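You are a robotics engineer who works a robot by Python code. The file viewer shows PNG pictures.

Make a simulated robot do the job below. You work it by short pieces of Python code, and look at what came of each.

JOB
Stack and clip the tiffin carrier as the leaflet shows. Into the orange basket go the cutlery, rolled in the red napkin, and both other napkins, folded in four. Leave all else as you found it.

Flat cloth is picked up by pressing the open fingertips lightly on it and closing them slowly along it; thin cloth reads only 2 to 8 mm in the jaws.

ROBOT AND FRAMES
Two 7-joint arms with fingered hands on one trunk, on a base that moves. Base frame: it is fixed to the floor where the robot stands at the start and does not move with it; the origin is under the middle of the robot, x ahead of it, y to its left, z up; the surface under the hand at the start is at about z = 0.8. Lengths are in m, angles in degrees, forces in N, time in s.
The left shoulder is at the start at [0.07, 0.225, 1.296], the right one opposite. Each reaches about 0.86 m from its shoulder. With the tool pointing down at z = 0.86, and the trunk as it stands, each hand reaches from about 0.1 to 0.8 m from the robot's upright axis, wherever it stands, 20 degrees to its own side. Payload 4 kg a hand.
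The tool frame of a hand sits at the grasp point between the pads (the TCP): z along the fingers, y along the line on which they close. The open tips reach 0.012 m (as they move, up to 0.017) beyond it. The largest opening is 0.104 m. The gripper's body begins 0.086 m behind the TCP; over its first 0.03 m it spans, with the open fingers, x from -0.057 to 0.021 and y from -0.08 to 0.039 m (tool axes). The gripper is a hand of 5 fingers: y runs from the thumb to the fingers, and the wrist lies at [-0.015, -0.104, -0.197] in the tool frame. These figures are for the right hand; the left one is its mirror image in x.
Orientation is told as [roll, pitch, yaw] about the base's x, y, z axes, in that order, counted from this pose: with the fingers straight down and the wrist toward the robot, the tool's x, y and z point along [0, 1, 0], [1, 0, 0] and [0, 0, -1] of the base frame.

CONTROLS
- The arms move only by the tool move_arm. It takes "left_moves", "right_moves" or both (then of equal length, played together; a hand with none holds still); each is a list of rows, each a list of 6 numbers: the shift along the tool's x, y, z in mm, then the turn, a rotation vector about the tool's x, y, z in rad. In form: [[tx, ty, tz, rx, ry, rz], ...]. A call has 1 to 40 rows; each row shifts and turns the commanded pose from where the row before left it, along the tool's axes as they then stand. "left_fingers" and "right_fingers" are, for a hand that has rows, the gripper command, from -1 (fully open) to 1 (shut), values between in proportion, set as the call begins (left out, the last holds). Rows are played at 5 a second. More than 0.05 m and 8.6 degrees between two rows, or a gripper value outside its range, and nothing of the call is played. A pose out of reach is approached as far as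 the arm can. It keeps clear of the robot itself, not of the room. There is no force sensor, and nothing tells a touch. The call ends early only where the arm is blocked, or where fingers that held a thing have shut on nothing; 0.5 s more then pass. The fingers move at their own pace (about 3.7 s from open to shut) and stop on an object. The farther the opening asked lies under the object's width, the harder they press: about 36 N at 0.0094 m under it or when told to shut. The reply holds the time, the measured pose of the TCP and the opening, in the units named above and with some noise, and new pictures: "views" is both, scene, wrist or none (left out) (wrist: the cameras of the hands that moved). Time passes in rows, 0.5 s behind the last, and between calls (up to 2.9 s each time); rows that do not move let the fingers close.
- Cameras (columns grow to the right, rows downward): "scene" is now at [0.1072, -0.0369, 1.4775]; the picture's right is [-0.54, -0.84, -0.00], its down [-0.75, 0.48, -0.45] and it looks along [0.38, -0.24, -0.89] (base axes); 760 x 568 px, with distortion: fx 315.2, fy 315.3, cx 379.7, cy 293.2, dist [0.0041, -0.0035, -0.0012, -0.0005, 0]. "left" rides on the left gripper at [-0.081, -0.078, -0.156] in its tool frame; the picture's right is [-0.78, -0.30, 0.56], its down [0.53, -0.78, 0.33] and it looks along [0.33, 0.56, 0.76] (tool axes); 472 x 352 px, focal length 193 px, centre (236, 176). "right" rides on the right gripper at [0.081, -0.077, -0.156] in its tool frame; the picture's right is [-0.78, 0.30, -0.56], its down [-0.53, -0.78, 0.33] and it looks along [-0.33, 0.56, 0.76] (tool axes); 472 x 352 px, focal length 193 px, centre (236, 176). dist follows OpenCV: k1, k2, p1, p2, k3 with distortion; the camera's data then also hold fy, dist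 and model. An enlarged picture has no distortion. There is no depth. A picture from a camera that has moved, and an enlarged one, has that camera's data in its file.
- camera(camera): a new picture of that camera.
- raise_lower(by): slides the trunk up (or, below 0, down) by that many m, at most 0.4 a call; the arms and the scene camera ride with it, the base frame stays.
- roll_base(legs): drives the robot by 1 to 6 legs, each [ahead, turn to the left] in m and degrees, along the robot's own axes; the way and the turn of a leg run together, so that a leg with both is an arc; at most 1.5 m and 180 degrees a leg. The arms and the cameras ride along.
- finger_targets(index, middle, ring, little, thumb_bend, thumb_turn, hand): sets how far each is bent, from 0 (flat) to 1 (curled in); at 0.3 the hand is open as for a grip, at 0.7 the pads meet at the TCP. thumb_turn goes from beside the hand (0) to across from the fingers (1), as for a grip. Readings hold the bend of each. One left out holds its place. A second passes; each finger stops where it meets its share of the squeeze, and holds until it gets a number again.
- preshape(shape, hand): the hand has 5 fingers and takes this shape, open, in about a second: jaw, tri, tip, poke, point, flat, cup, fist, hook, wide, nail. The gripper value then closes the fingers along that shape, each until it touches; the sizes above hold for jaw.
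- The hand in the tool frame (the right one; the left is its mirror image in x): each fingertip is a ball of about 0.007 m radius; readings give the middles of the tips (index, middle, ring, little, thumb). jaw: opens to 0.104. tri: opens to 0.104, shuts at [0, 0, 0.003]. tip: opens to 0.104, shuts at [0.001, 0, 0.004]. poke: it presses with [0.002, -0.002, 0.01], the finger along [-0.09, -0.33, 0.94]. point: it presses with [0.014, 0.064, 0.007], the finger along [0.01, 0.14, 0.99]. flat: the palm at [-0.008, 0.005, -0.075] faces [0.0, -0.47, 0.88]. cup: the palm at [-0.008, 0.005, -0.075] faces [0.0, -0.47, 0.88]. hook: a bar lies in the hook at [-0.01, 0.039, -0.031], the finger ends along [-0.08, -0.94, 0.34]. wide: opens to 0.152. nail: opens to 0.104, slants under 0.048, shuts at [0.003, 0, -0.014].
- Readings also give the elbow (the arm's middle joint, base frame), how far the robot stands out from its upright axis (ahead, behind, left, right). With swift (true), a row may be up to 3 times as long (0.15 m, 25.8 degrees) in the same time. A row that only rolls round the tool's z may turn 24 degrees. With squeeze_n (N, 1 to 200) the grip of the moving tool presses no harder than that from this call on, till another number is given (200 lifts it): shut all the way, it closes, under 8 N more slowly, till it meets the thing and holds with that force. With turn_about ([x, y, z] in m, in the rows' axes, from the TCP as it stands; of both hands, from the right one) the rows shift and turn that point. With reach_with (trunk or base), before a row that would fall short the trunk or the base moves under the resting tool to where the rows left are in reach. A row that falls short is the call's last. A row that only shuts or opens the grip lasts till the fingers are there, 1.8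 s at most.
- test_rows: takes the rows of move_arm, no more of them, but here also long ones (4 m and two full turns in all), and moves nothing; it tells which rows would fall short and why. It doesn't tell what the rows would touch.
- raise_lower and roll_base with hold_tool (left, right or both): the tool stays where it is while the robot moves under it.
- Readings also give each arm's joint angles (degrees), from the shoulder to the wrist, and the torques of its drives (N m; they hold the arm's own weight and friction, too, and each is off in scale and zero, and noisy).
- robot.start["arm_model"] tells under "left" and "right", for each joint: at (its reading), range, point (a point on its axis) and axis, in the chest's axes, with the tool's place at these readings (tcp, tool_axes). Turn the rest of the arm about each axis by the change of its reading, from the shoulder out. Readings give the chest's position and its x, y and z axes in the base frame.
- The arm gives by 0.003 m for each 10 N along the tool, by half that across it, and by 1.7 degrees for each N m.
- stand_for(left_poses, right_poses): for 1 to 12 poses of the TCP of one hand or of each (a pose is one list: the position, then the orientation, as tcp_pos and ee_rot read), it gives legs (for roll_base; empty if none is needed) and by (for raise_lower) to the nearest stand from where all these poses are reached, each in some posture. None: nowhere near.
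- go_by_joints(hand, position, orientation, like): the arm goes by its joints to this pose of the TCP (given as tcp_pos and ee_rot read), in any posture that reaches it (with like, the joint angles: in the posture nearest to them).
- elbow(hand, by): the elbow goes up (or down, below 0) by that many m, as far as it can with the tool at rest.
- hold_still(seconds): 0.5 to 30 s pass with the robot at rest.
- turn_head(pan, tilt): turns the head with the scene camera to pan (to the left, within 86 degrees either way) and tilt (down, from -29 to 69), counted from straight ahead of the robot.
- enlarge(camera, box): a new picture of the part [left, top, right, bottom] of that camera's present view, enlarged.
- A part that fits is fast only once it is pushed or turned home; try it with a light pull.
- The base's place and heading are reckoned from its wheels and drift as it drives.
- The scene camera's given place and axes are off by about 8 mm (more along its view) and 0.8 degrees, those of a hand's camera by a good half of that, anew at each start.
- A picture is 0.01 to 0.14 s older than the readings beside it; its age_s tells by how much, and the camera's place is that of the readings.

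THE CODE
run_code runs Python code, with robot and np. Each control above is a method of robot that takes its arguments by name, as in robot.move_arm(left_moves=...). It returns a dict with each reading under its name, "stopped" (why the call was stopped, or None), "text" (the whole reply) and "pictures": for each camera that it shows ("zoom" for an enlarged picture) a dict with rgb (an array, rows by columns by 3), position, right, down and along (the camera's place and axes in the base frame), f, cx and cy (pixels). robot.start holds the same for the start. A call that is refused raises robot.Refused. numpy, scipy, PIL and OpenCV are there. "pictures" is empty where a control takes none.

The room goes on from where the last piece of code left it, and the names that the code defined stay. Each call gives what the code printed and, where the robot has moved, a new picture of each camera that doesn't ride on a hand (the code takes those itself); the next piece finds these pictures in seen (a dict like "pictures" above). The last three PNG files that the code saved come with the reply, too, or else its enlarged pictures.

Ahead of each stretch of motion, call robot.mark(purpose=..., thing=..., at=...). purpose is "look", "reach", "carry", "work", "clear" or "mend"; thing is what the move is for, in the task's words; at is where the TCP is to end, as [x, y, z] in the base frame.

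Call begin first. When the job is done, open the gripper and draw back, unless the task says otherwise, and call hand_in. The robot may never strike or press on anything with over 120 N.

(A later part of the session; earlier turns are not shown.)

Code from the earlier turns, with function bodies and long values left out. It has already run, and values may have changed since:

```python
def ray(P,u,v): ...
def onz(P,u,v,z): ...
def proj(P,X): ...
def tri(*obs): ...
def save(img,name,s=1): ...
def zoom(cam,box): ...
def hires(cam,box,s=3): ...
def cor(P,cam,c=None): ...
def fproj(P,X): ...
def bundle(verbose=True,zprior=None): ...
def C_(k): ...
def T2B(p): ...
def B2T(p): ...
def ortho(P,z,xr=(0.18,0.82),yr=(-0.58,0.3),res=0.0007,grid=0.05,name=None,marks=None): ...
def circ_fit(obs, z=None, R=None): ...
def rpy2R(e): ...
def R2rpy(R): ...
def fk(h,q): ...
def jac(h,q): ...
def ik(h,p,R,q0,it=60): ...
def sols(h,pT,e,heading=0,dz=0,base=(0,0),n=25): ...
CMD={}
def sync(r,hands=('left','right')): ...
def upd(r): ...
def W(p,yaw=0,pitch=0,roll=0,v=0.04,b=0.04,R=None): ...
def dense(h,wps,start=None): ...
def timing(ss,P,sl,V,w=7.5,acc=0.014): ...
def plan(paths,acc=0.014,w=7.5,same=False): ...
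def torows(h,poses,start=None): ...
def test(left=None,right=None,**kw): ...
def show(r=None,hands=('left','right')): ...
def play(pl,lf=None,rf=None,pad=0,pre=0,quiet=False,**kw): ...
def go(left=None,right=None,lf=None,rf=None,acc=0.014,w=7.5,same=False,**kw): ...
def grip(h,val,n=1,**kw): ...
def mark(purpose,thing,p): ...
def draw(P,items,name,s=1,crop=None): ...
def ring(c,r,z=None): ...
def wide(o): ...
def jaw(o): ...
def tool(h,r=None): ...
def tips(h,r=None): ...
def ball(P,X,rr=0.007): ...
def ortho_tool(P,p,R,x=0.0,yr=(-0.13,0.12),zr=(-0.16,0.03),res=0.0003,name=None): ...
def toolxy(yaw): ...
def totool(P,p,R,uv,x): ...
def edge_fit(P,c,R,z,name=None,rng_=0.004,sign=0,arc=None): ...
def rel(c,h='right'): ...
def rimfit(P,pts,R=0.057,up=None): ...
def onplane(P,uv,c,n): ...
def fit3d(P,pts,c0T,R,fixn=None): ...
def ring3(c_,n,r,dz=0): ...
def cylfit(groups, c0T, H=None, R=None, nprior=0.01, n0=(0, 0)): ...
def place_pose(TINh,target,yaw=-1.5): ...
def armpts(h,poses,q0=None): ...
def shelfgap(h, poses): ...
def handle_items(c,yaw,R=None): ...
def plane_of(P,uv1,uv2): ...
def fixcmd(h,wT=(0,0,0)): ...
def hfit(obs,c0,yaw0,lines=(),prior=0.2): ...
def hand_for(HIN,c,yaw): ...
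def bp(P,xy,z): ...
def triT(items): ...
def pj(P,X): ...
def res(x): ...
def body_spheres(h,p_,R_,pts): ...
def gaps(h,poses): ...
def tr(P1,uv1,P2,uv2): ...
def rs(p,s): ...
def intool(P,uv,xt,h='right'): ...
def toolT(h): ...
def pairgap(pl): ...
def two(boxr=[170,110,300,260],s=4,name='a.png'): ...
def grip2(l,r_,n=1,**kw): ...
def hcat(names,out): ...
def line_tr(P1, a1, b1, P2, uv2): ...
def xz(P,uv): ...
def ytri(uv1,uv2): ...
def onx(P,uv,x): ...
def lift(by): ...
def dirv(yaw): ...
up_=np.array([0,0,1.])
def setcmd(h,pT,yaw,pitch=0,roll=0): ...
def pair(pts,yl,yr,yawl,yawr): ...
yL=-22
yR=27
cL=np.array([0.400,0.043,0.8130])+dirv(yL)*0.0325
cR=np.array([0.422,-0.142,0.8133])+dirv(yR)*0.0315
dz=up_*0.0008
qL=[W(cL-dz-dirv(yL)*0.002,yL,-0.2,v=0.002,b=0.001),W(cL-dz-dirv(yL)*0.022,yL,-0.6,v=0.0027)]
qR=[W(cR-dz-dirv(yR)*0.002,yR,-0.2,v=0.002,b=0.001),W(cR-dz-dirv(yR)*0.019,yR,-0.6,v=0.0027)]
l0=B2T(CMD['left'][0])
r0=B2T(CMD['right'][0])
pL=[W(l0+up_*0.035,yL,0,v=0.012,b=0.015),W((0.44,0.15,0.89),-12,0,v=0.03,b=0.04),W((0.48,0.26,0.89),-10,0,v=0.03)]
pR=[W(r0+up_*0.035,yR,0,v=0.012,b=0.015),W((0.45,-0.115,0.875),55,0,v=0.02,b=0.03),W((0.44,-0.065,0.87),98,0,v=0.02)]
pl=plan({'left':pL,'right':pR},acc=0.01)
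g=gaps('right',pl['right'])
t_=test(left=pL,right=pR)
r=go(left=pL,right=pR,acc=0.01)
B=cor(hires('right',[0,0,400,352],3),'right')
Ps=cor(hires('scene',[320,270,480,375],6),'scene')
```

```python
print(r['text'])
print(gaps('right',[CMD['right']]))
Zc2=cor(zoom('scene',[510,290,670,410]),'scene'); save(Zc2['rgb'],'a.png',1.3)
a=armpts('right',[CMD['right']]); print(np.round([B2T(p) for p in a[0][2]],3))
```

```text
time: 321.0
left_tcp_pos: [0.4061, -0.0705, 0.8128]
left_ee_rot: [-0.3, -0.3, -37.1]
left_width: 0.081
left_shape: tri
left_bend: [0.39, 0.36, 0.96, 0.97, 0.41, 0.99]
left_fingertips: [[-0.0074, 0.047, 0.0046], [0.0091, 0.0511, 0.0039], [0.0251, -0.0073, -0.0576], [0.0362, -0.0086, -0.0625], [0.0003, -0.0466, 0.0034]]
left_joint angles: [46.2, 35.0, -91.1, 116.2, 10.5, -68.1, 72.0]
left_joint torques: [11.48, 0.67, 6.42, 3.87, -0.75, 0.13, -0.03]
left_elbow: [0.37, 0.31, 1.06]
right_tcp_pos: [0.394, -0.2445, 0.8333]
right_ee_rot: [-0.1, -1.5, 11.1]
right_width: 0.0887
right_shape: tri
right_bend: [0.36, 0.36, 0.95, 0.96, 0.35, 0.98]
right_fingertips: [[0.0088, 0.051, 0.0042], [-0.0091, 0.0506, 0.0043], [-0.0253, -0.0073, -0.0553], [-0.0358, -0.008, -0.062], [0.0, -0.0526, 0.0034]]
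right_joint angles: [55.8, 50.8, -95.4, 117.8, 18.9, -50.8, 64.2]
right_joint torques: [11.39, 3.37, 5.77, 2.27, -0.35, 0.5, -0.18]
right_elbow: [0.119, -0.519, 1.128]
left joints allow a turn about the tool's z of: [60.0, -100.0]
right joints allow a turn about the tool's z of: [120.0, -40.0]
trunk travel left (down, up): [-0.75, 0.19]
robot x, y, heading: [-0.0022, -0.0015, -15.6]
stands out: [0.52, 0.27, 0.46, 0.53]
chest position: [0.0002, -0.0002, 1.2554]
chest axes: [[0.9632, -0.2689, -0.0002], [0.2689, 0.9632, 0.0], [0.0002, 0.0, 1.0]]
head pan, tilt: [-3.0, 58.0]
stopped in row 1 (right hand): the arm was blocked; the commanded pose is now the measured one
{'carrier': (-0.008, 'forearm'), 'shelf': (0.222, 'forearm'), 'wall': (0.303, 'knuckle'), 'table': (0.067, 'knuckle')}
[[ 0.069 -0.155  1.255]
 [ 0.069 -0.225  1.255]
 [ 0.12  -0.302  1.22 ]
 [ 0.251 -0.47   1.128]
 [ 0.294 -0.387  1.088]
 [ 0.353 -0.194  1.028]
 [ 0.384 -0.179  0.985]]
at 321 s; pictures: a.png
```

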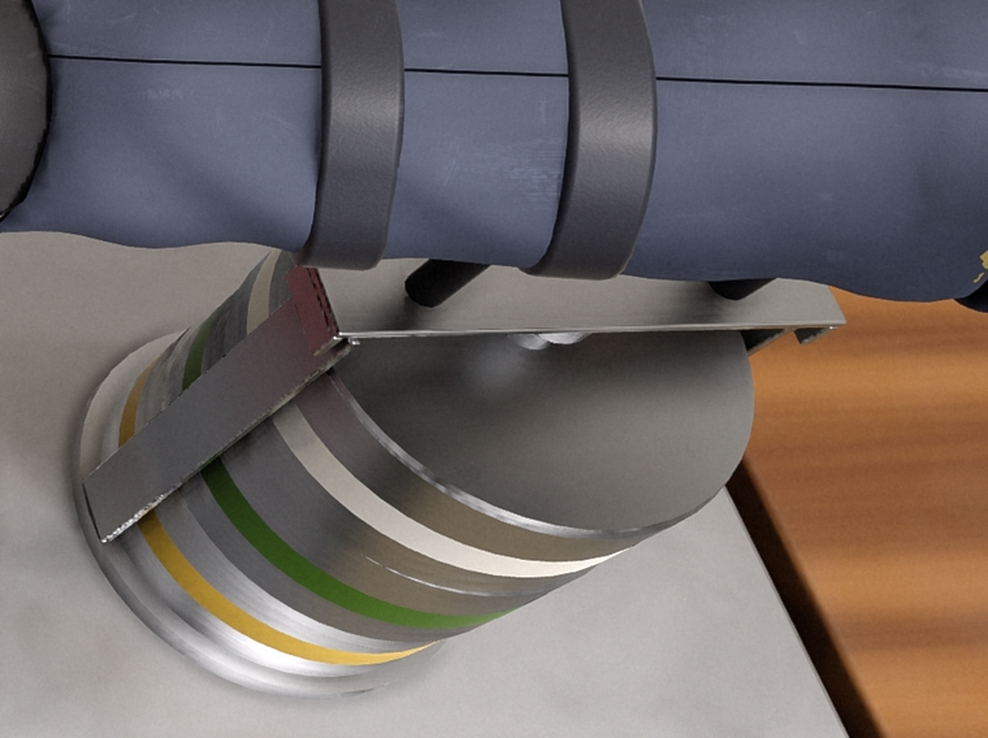

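```python
mark('mend','purple napkin',(0.445,-0.132,0.933))
lift(0.09)
print(gaps('right',[CMD['right']]))
Ps=cor(hires('scene',[320,280,480,385],6),'scene')
oa=ortho(Ps,0.803,xr=(0.32,0.55),yr=(-0.22,0.12),res=0.0003,grid=0.02,name='b.png')
A,B=two([0,20,360,352],2)
oa=ortho(A,0.803,xr=(0.32,0.55),yr=(-0.04,0.12),res=0.0003,grid=0.02,name='e.png')
ob=ortho(B,0.803,xr=(0.32,0.55),yr=(-0.22,-0.04),res=0.0003,grid=0.02,name='f.png')
hcat(['e.png','f.png'],'d.png')
```

```text
left T [0.4105 0.0387 0.9019] rpy [ -0.3  -0.3 -21.8] err mm [ 0.2 -0.5 -0.9] w 0.0955 q [46.2, 35.0, -91.2, 116.2, 10.6, -68.1, 72.1] elb [0.28 0.4  1.15]
right T [ 0.445  -0.1317  0.9226] rpy [-0.1 -1.4 26.4] err mm [ 0.5  0.1 -0.7] w 0.0887 q [56.0, 50.8, -95.6, 117.8, 19.0, -50.7, 64.2] elb [ 0.25 -0.47  1.22]
t 322.7 chest z 1.3447 stopped None
{'carrier': (0.075, 'forearm'), 'shelf': (0.162, 'hand'), 'wall': (0.303, 'knuckle'), 'table': (0.157, 'knuckle')}
at 323 s; pictures: scene, b.png, a.png, d.png
```

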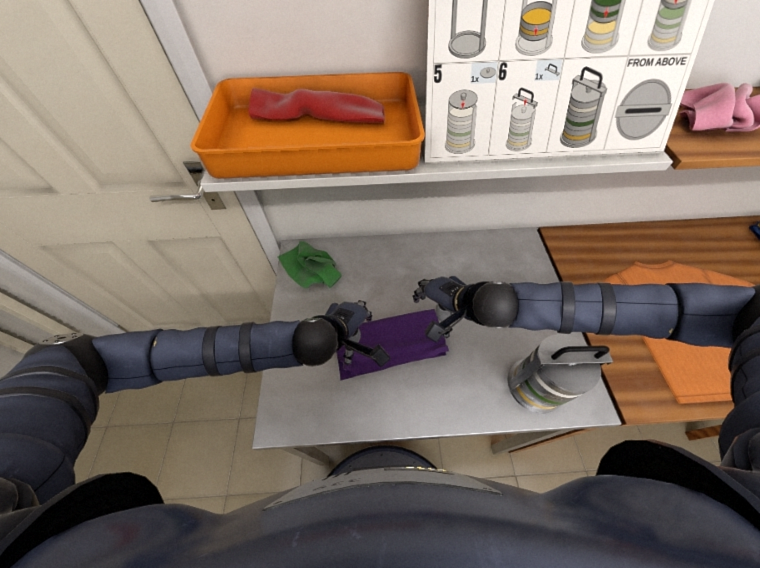

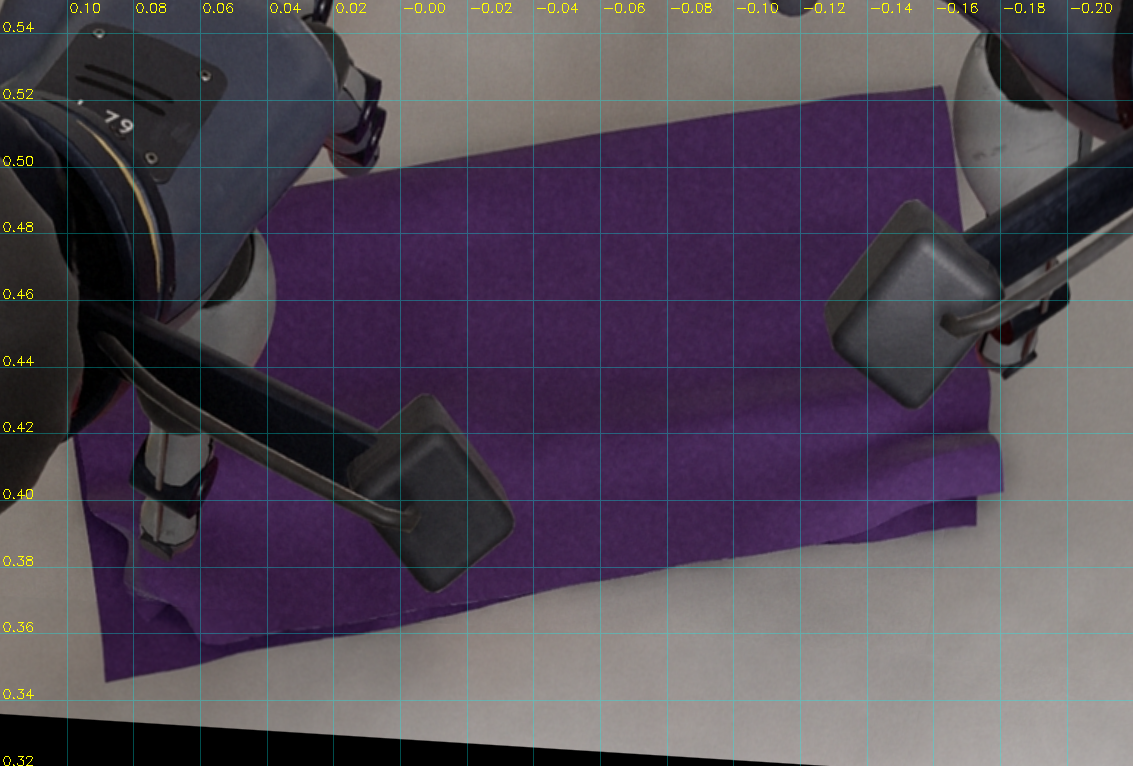

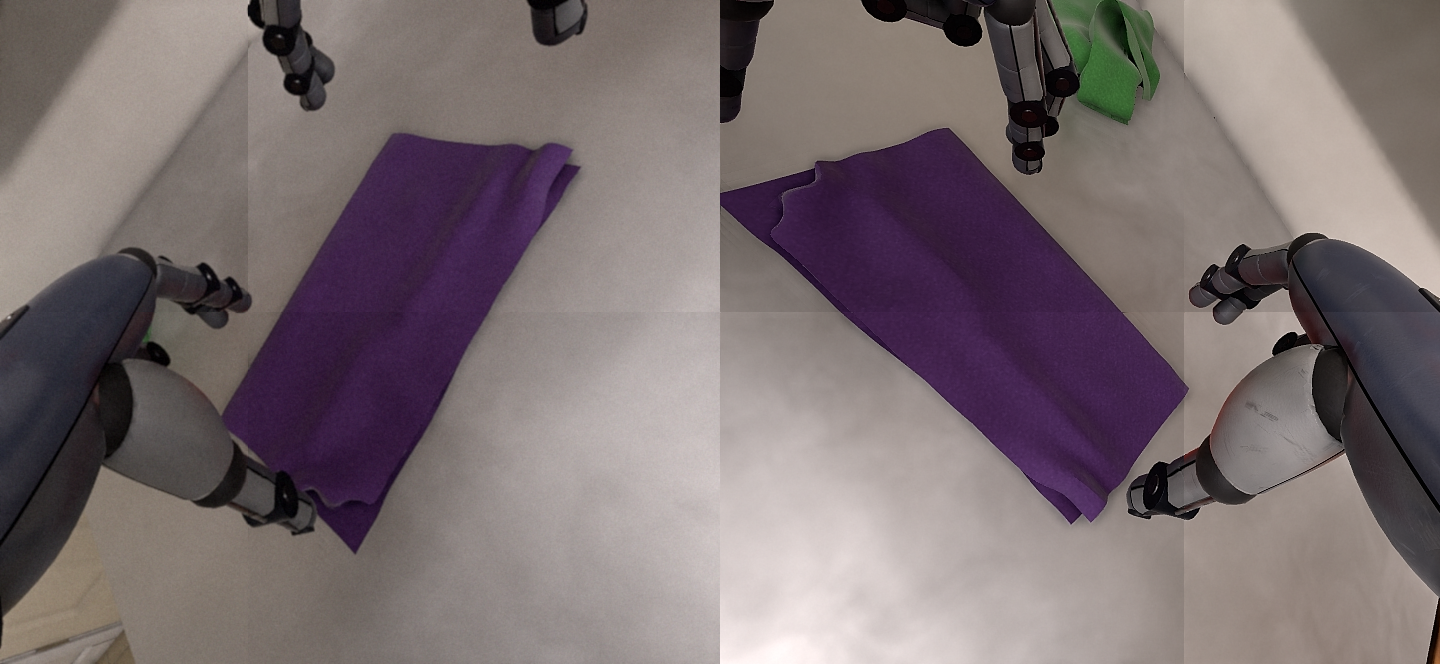

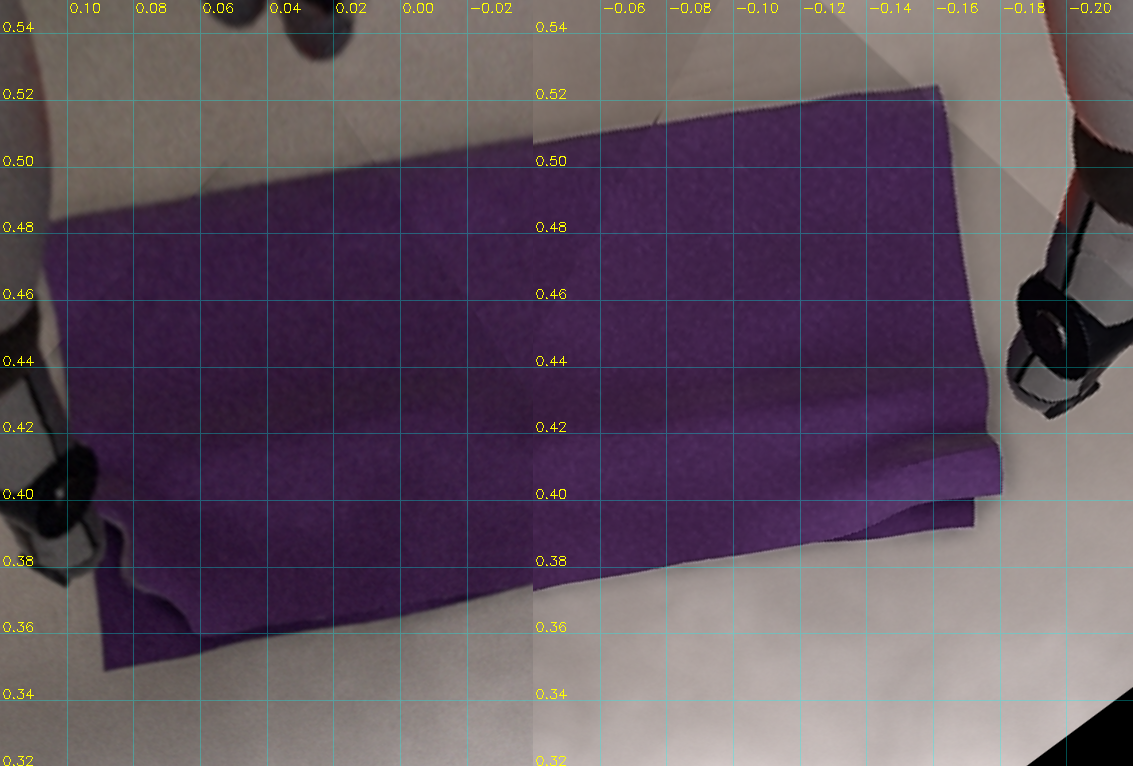

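```python
mark('reach','purple napkin',(0.439,-0.0345,0.8125))
yL=-80.6; cL=np.array([0.4385,-0.0343,0.8122])
pL=[W((0.425,0.01,0.89),-50,0,v=0.014,b=0.02),W(cL+up_*0.035,yL,0,v=0.014,b=0.012),W(cL,yL,0,v=0.007)]
pR=[W((0.50,-0.25,0.95),26.4,0,v=0.035,b=0.02),W((0.515,-0.275,0.955),26.4,0,v=0.02)]
pl=plan({'left':pL,'right':pR},acc=0.01); g=gaps('right',pl['right']); print(len(pl['left']),pairgap(pl),g,gaps('left',pl['left']))
t_=test(left=pL,right=pR)
assert 'every row is in reach' in t_['text'] and g['carrier'][0]>0.04
r=go(left=pL,right=pR,lf=jaw(0.058),rf=jaw(0.05),acc=0.01)
print(np.round([B2T(t) for t in tips('left')],4)[[0,1,4]])
A=cor(hires('left',[130,0,472,352],3),'left'); save(A['rgb'],'a.png',1)
```

```text
15 (np.float64(0.05), 'cam', 'cam', 0) {'carrier': (0.076, 'forearm'), 'shelf': (0.086, 'hand'), 'wall': (0.231, 'knuckle'), 'table': (0.157, 'knuckle')} {'carrier': (0.243, 'knuckle'), 'shelf': (0.114, 'forearm'), 'wall': (0.307, 'knuckle'), 'table': (0.045, 'knuckle')}
14 rows: every row is in reach
left fingertips at the last pose, as now bent (base frame): [[0.399, -0.202, 0.808], [0.417, -0.204, 0.808], [0.439, -0.145, 0.868], [0.45, -0.145, 0.874], [0.419, -0.094, 0.809]]
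right fingertips at the last pose, as now bent (base frame): [[0.473, -0.382, 0.951], [0.476, -0.4, 0.951], [0.422, -0.427, 1.01], [0.424, -0.438, 1.017], [0.373, -0.411, 0.952]]
left T [ 0.4386 -0.0346  0.8126] rpy [ -0.1   0.1 -80.3] err mm [ 0.1 -0.3  0.4] w 0.0573 q [66.3, 16.3, -120.0, 79.1, 79.0, -15.2, -12.0] elb [0.36 0.3  1.21]
right T [ 0.5152 -0.2746  0.9552] rpy [ 0.1  0.  26.5] err mm [0.2 0.4 0.2] w 0.0498 q [71.7, 64.5, -102.4, 104.8, 52.4, -30.7, 33.3] elb [ 0.22 -0.52  1.29]
t 326.2 chest z 1.3453 stopped None
[[ 0.4363 -0.0702  0.8089]
 [ 0.4537 -0.0689  0.8083]
 [ 0.4324  0.0016  0.8094]]
at 326 s; pictures: scene, a.png
```

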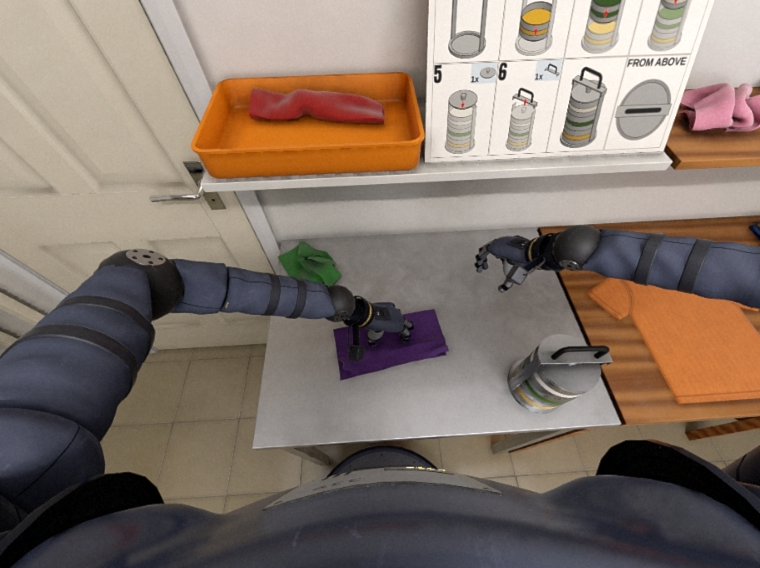

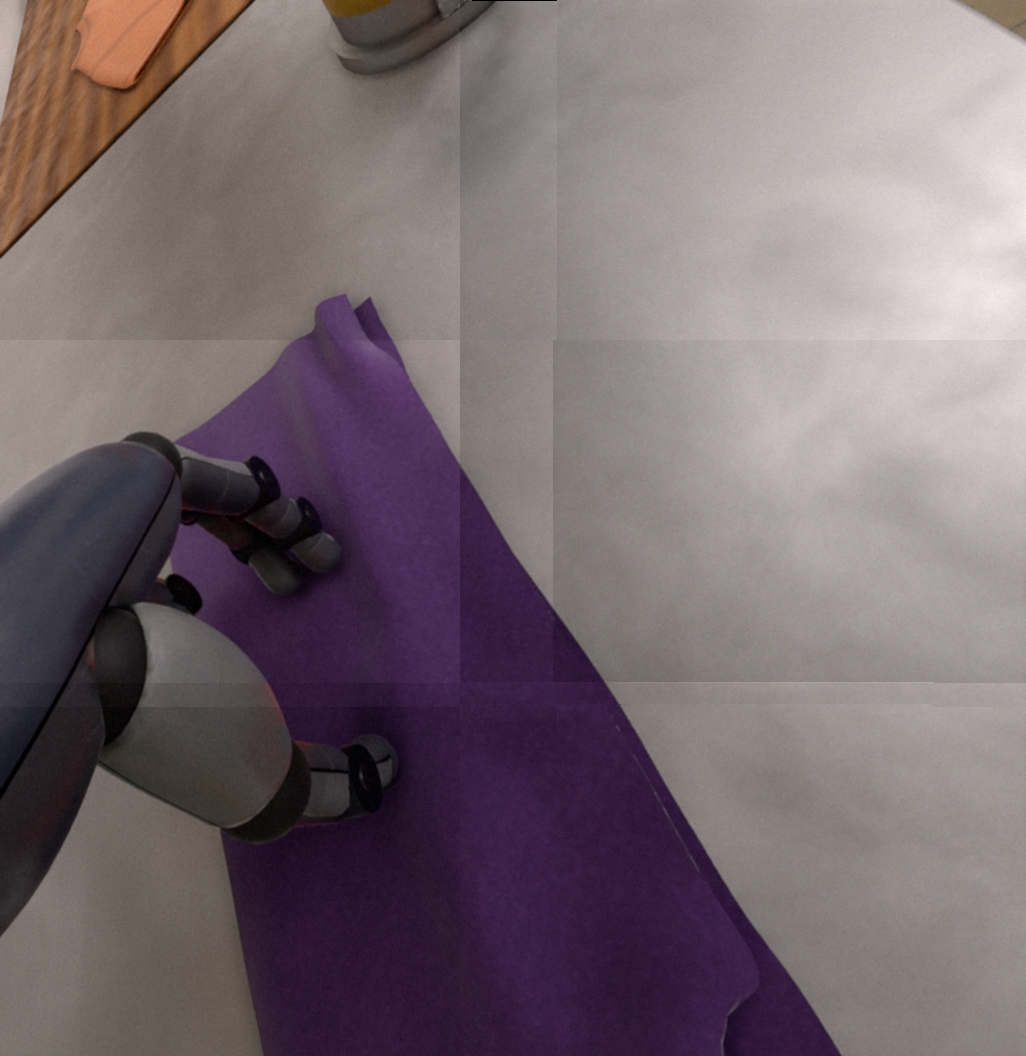

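```python
mark('work','purple napkin',(0.439,-0.0345,0.8125))
r=grip('left',jaw(0.028),n=3,squeeze_n=7)
print(np.round([B2T(t) for t in tips('left')],4)[[0,1,4]])
A=cor(hires('left',[150,80,420,352],3),'left'); save(A['rgb'],'a.png',1.2)
Ps=cor(hires('scene',[320,290,470,390],6),'scene'); save(Ps['rgb'],'b.png',1.2)
```

```text
left T [ 0.4384 -0.0344  0.8119] rpy [ -0.1   0.3 -80.4] err mm [-0.1 -0.1 -0.3] w 0.0248 q [66.3, 16.2, -120.0, 79.1, 78.8, -15.3, -11.9] elb [0.36 0.3  1.21]
t 327.7 chest z 1.3452 stopped None
[[ 0.4328 -0.0531  0.8083]
 [ 0.451  -0.0498  0.8089]
 [ 0.4358 -0.0213  0.8106]]
at 328 s; pictures: scene, a.png, b.png
```

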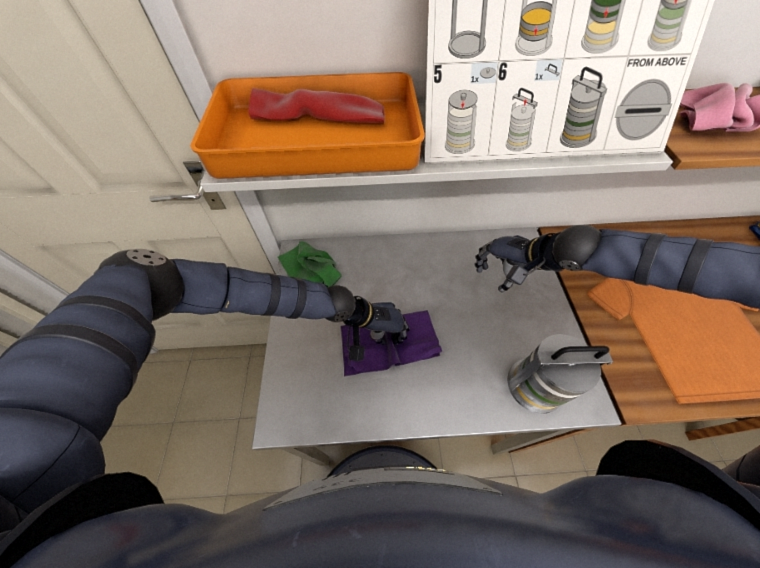

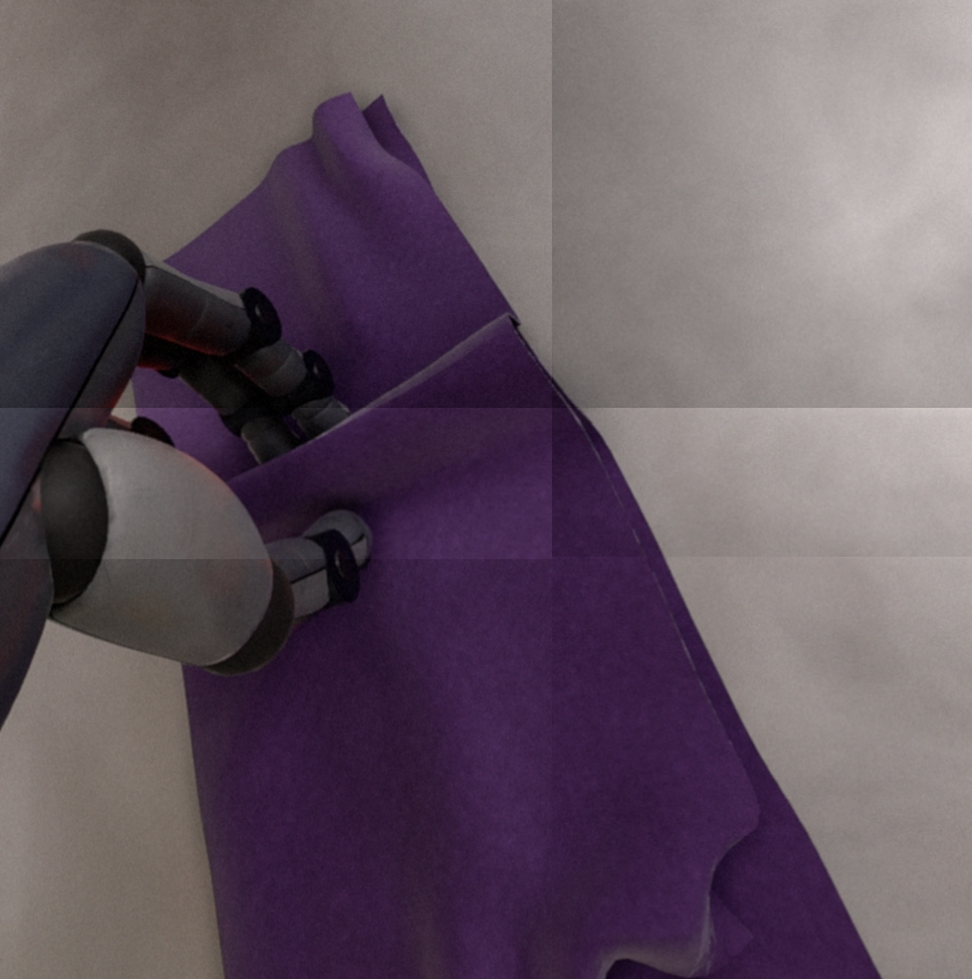

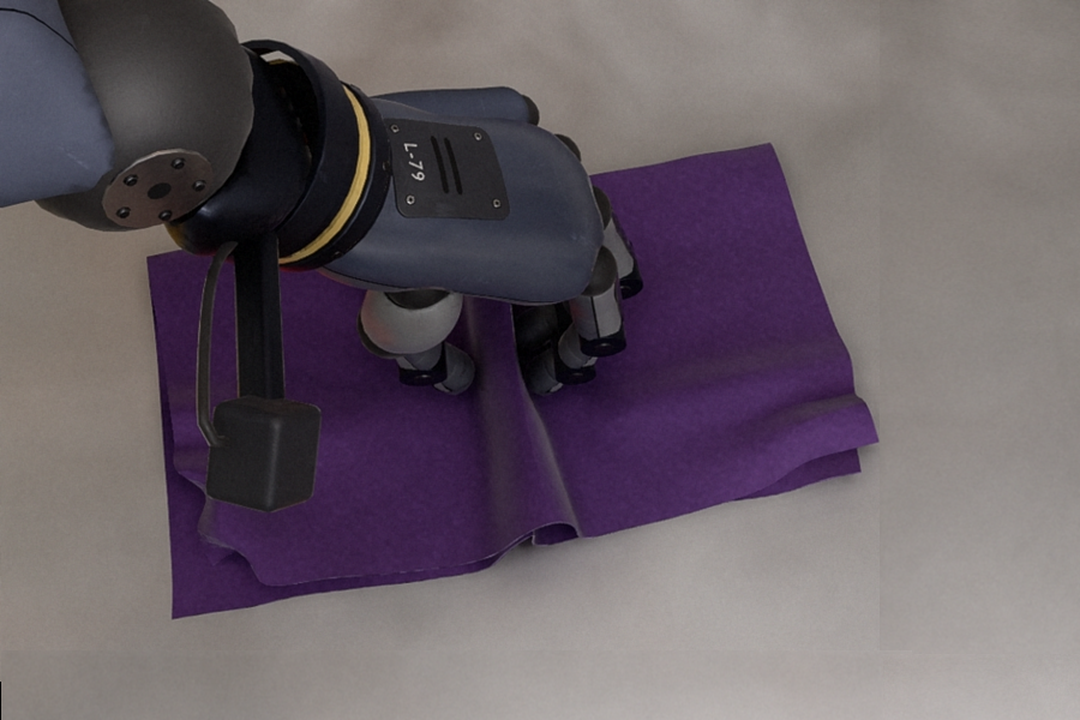

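```python
import inspect
print(CMD)
Zs=cor(hires('scene',[290,270,470,405],2),'scene') if False else None
```

```text
{'left': (array([ 0.4139, -0.1488,  0.8122]), array([[ 0.9947, -0.1028,  0.    ],
       [-0.1028, -0.9947, -0.    ],
       [ 0.    ,  0.    , -1.    ]])), 'right': (array([ 0.4242, -0.4011,  0.955 ]), array([[-0.1925,  0.9813,  0.    ],
       [ 0.9813,  0.1925,  0.    ],
       [ 0.    ,  0.    , -1.    ]]))}
at 328 s; pictures: none, as the robot has not moved
```

```python
r=robot.camera(camera='left'); P=r['pictures']['left']; save(P['rgb'],'l.png',2)
r=robot.camera(camera='right'); P=r['pictures']['right']; save(P['rgb'],'r.png',2)
Z=zoom('scene',[290,270,470,405]); save(Z['rgb'],'z.png',1)
print(Z['rgb'].shape)
```

```text
(568, 760, 3)
at 328 s; pictures: l.png, r.png, z.png
```

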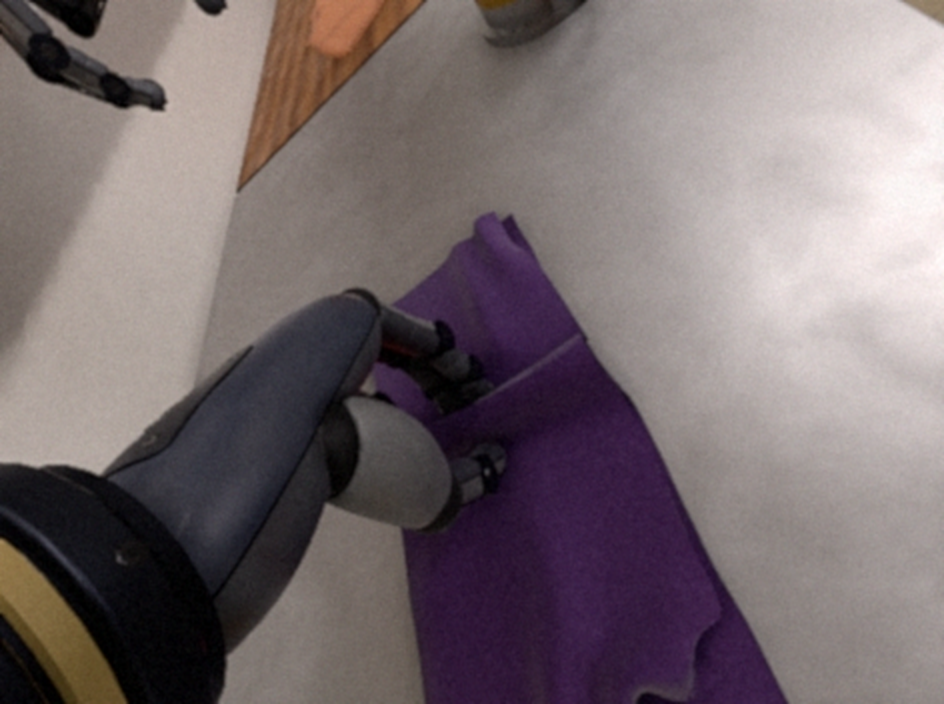

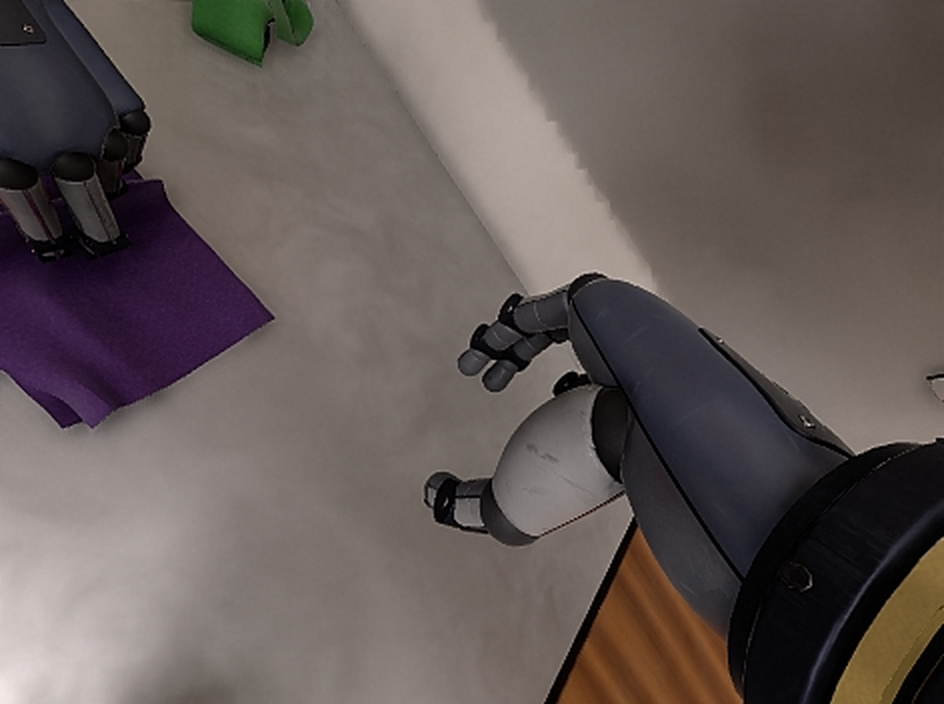

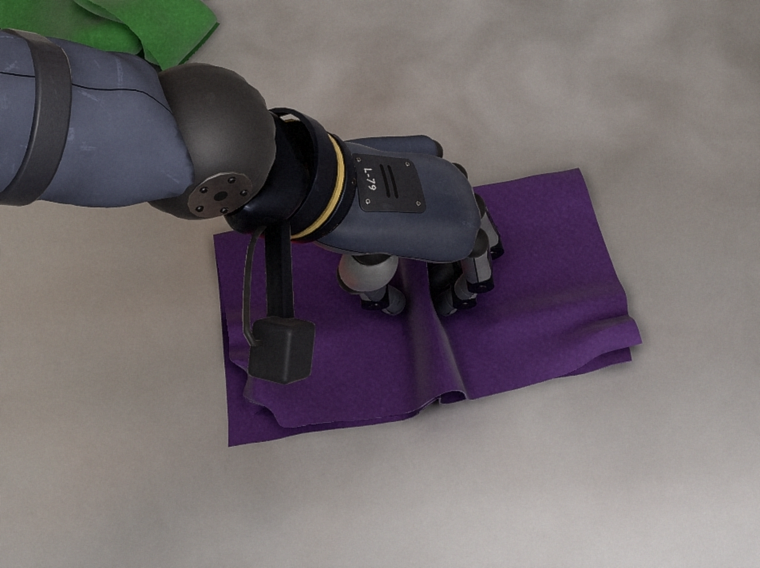

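```python
Z=zoom('scene',[365,335,425,380]); 
from PIL import Image
im=np.clip((Z['rgb'].astype(float)/255)**0.55*255,0,255).astype(np.uint8)
save(im,'z.png',1)
Z2=zoom('left',[200,130,340,235]); 
im=np.clip((Z2['rgb'].astype(float)/255)**0.6*255,0,255).astype(np.uint8)
save(im,'z2.png',1)
Z3=zoom('right',[0,50,150,160]); 
im=np.clip((Z3['rgb'].astype(float)/255)**0.6*255,0,255).astype(np.uint8)
save(im,'z3.png',1)
```

```text
at 328 s; pictures: z.png, z2.png, z3.png
```

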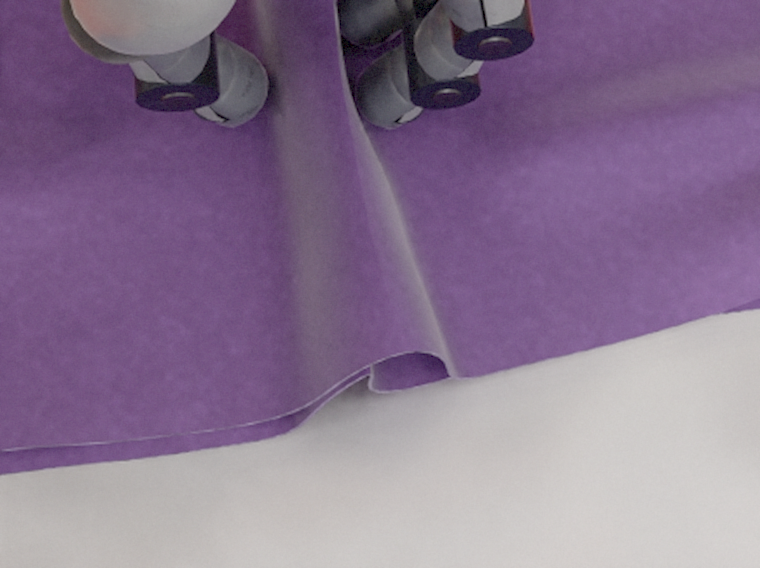

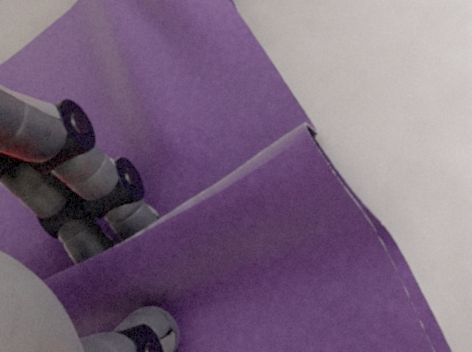

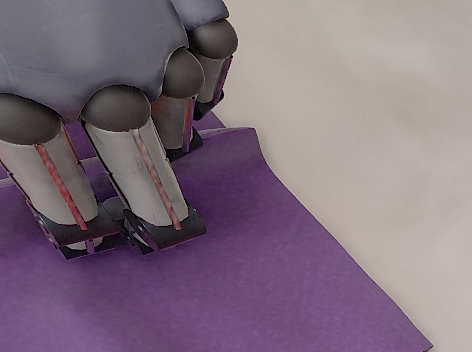

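```python
r=grip('left',1,2,squeeze_n=8); show(r); print(tips('left'))
Z=zoom('scene',[365,335,425,380]); 
im=np.clip((Z['rgb'].astype(float)/255)**0.55*255,0,255).astype(np.uint8)
save(im,'z.png',1)
Z=zoom('scene',[290,270,470,405]); save(Z['rgb'],'z2.png',1)
```

```text
left T [ 0.4385 -0.0344  0.8119] rpy [ -0.1   0.3 -80.4] err mm [ 0.  -0.1 -0.3] w 0.0138 q [66.3, 16.2, -120.0, 79.1, 78.8, -15.3, -11.9] elb [0.36 0.3  1.21]
t 328.8 chest z 1.3452 stopped None
left T [ 0.4385 -0.0344  0.8119] rpy [ -0.1   0.3 -80.4] err mm [ 0.  -0.1 -0.3] w 0.0138 q [66.3, 16.2, -120.0, 79.1, 78.8, -15.3, -11.9] elb [0.36 0.3  1.21]
right T [ 0.5153 -0.2747  0.9549] rpy [ 0.2  0.1 26.5] err mm [ 0.3  0.3 -0.1] w 0.0498 q [71.7, 64.5, -102.4, 104.8, 52.4, -30.6, 33.2] elb [ 0.22 -0.52  1.29]
t 328.8 chest z 1.3452 stopped None
[array([ 0.4047, -0.1579,  0.8091]), array([ 0.4216, -0.1607,  0.8094]), array([ 0.4399, -0.1465,  0.8769]), array([ 0.4514, -0.1484,  0.881 ]), array([ 0.4136, -0.1432,  0.8122])]
at 329 s; pictures: scene, z.png, z2.png
```

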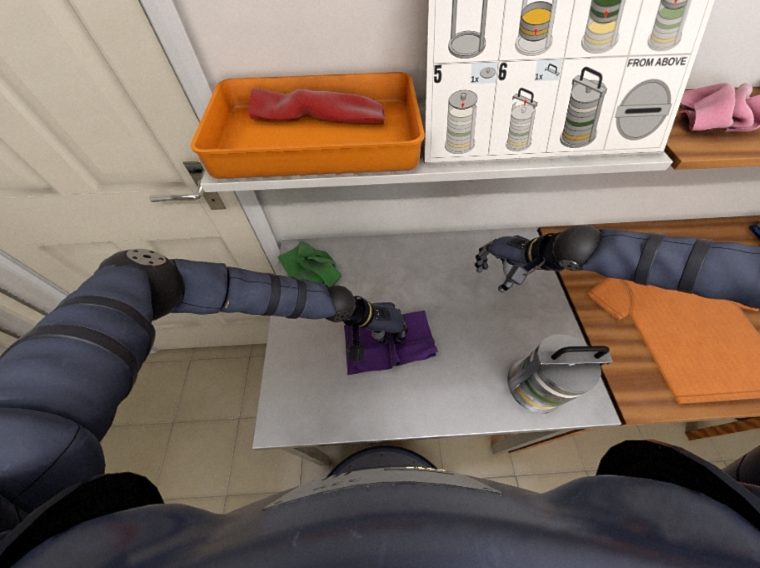

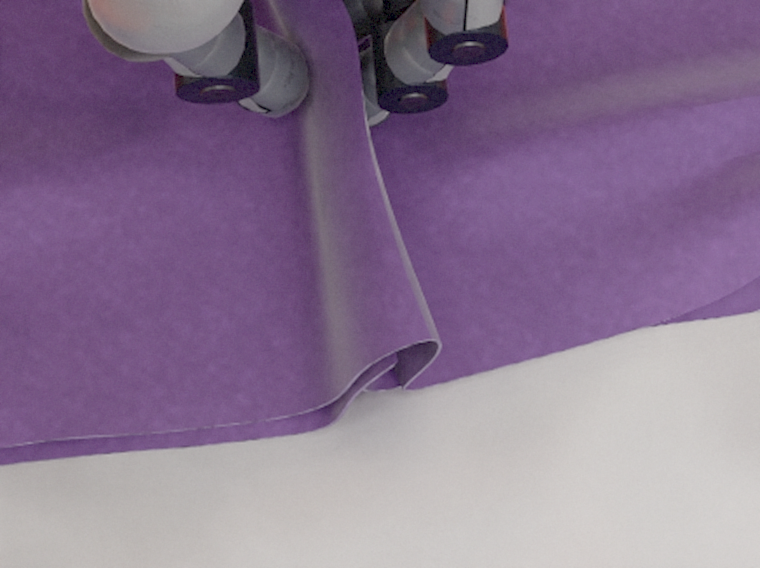

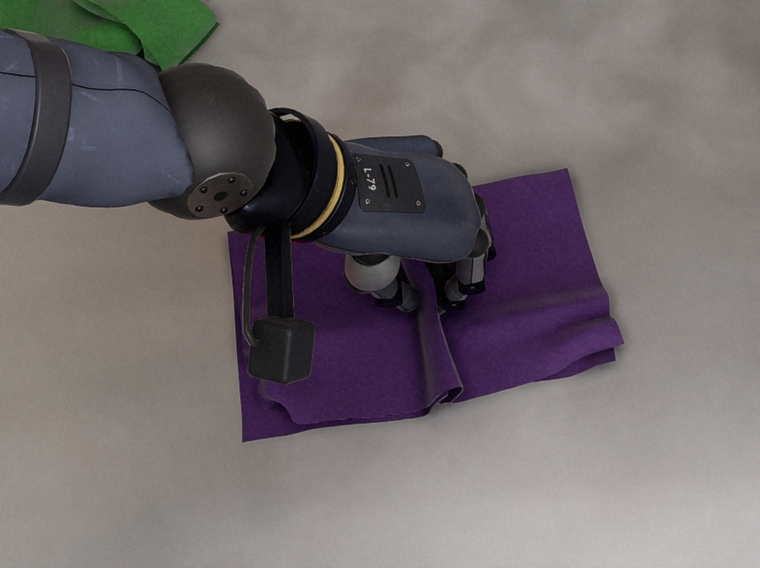

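```python
r=robot.camera(camera='left'); print(r['text'][:900])
Z=zoom('scene',[365,320,425,365]); 
im=np.clip((Z['rgb'].astype(float)/255)**0.55*255,0,255).astype(np.uint8)
save(im,'z.png',1)
Z2=zoom('left',[190,150,290,250]); 
im=np.clip((Z2['rgb'].astype(float)/255)**0.6*255,0,255).astype(np.uint8)
save(im,'z2.png',1)
```

```text
taken
at 329 s; pictures: z.png, z2.png
```

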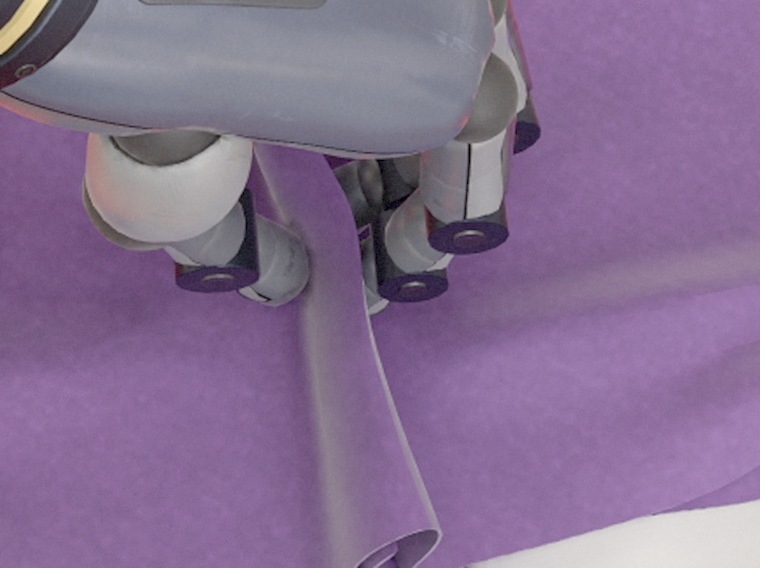

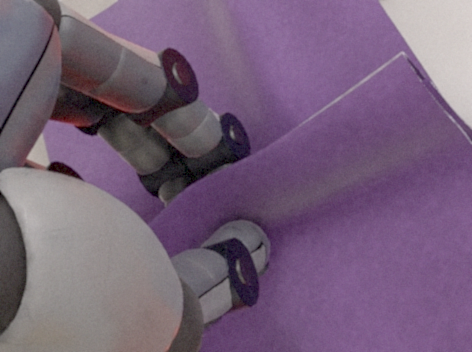

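```python
mark('carry','purple napkin',(0.655,0.11,1.222))
r=go(left=[W((0.4385,-0.0343,0.885),-80.6,0,0,v=0.012)])
print(tips('left'))
Z=zoom('scene',[290,260,470,395]); save(Z['rgb'],'z2.png',1)
r=robot.camera(camera='left'); P=r['pictures']['left']; save(P['rgb'],'l.png',2)
Z3=zoom('right',[0,20,240,200]); 
im=np.clip((Z3['rgb'].astype(float)/255)**0.7*255,0,255).astype(np.uint8)
save(im,'z3.png',1.5)
```

```text
left T [ 0.4382 -0.0341  0.8849] rpy [ -0.1   0.2 -80.3] err mm [-0.3  0.2 -0.1] w 0.0045 q [73.0, 21.4, -115.9, 91.6, 72.1, -22.9, -2.0] elb [0.37 0.33 1.25]
t 330.9 chest z 1.3452 stopped None
[array([ 0.4056, -0.1553,  0.8818]), array([ 0.4218, -0.1573,  0.882 ]), array([ 0.4394, -0.147 ,  0.9503]), array([ 0.452 , -0.1464,  0.9553]), array([ 0.4137, -0.1431,  0.8831])]
at 331 s; pictures: scene, z2.png, l.png, z3.png
```

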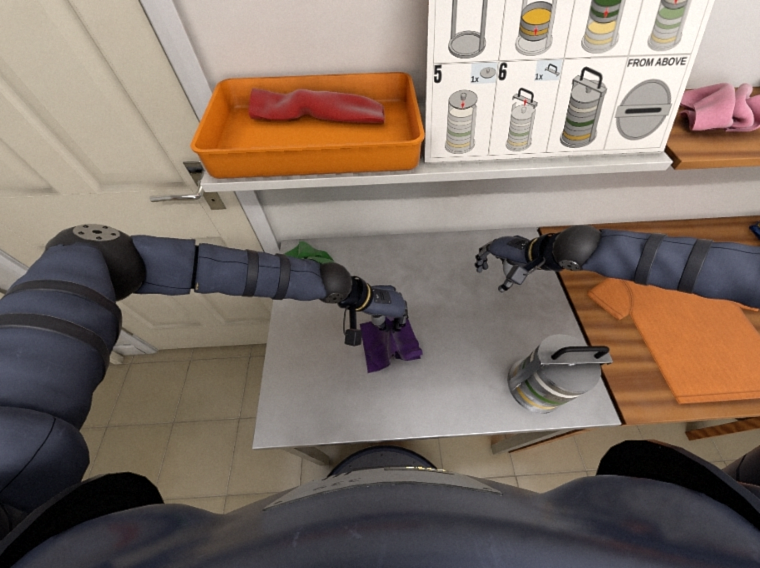

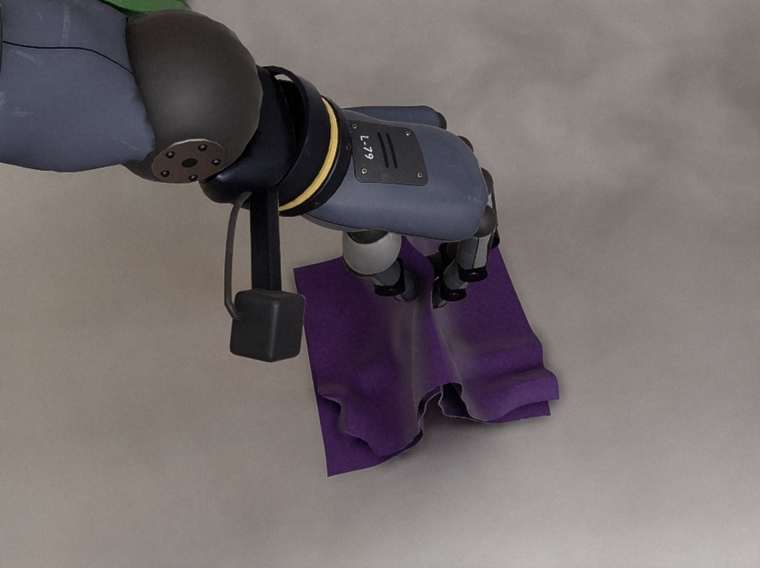

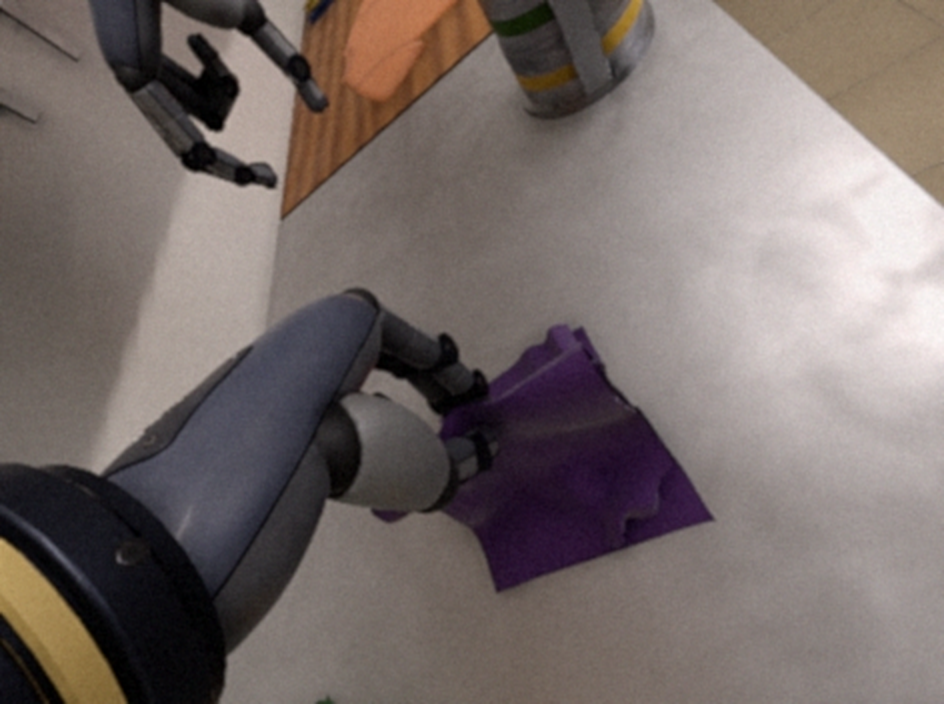

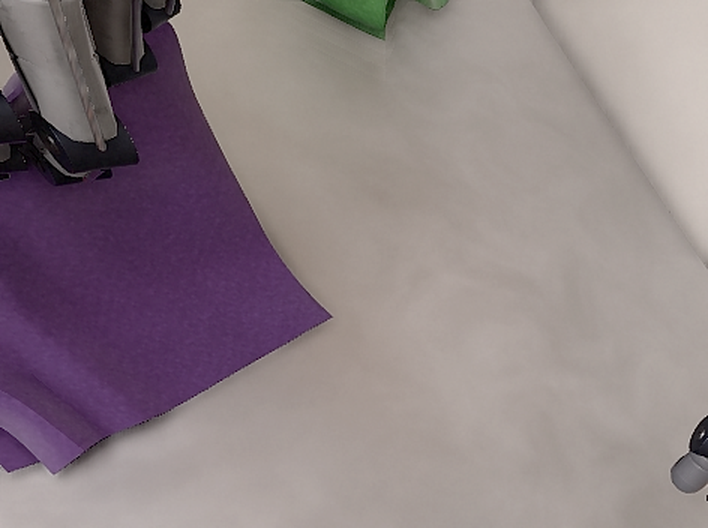

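```python
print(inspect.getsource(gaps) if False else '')
try:
    p,R=CMD['right']
    print(gaps('right',[(p+np.array([0,0,dz]),R) for dz in (0,0.05,0.1)]))
except Exception as e:
    print('err',e)
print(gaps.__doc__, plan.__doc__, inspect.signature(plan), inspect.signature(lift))
```

```text
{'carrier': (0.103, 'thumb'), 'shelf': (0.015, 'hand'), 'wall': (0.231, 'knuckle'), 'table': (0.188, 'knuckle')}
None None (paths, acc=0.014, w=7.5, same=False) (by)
at 331 s; pictures: none, as the robot has not moved
```

```python
r=robot.raise_lower(by=0.1,hold_tool='right')
print(r['text'][:300])
upd(r) if 'upd' in globals() else None
show(r)
Z=zoom('scene',[290,250,470,385]); save(Z['rgb'],'z2.png',1)
rr=robot.camera(camera='left'); P=rr['pictures']['left']; save(P['rgb'],'l.png',2)
rr=robot.camera(camera='right'); P=rr['pictures']['right']; save(P['rgb'],'r.png',2)
print(CMD)
```

```text
time: 333.1
left_tcp_pos: [0.4133, -0.1487, 0.9838]
left_ee_rot: [-0.1, 0.3, -95.7]
left_width: 0.0045
left_shape: tri
left_bend: [0.7, 0.7, 1.0, 1.0, 0.69, 1.0]
left_fingertips: [[-0.0074, 0.0076, 0.0031], [0.0089, 0.008, 0.0029], [0.0253, -0.0042, -0.0654], [0.0378, -0.0061, -0.0704], [-0.0005, -0
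left T [ 0.4379 -0.0344  0.9838] rpy [ -0.1   0.3 -80.4] err mm [-0.6 -0.1 98.8] w 0.0045 q [73.6, 21.1, -116.8, 91.6, 72.1, -22.2, -1.4] elb [0.37 0.33 1.35]
right T [ 0.5151 -0.2746  0.9542] rpy [ 0.2  0.1 26.5] err mm [ 0.1  0.4 -0.8] w 0.0498 q [58.5, 56.6, -100.8, 91.2, 40.2, -21.0, 40.1] elb [ 0.23 -0.49  1.34]
t 333.1 chest z 1.4445 stopped None
{'left': (array([ 0.4139, -0.1488,  0.885 ]), array([[ 0.9947, -0.1028,  0.    ],
       [-0.1028, -0.9947, -0.    ],
       [ 0.    ,  0.    , -1.    ]])), 'right': (array([ 0.4242, -0.4011,  0.955 ]), array([[-0.1925,  0.9813,  0.    ],
       [ 0.9813,  0.1925,  0.    ],
       [ 0.    ,  0.    , -1.    ]]))}
at 334 s; pictures: scene, z2.png, l.png, r.png
```

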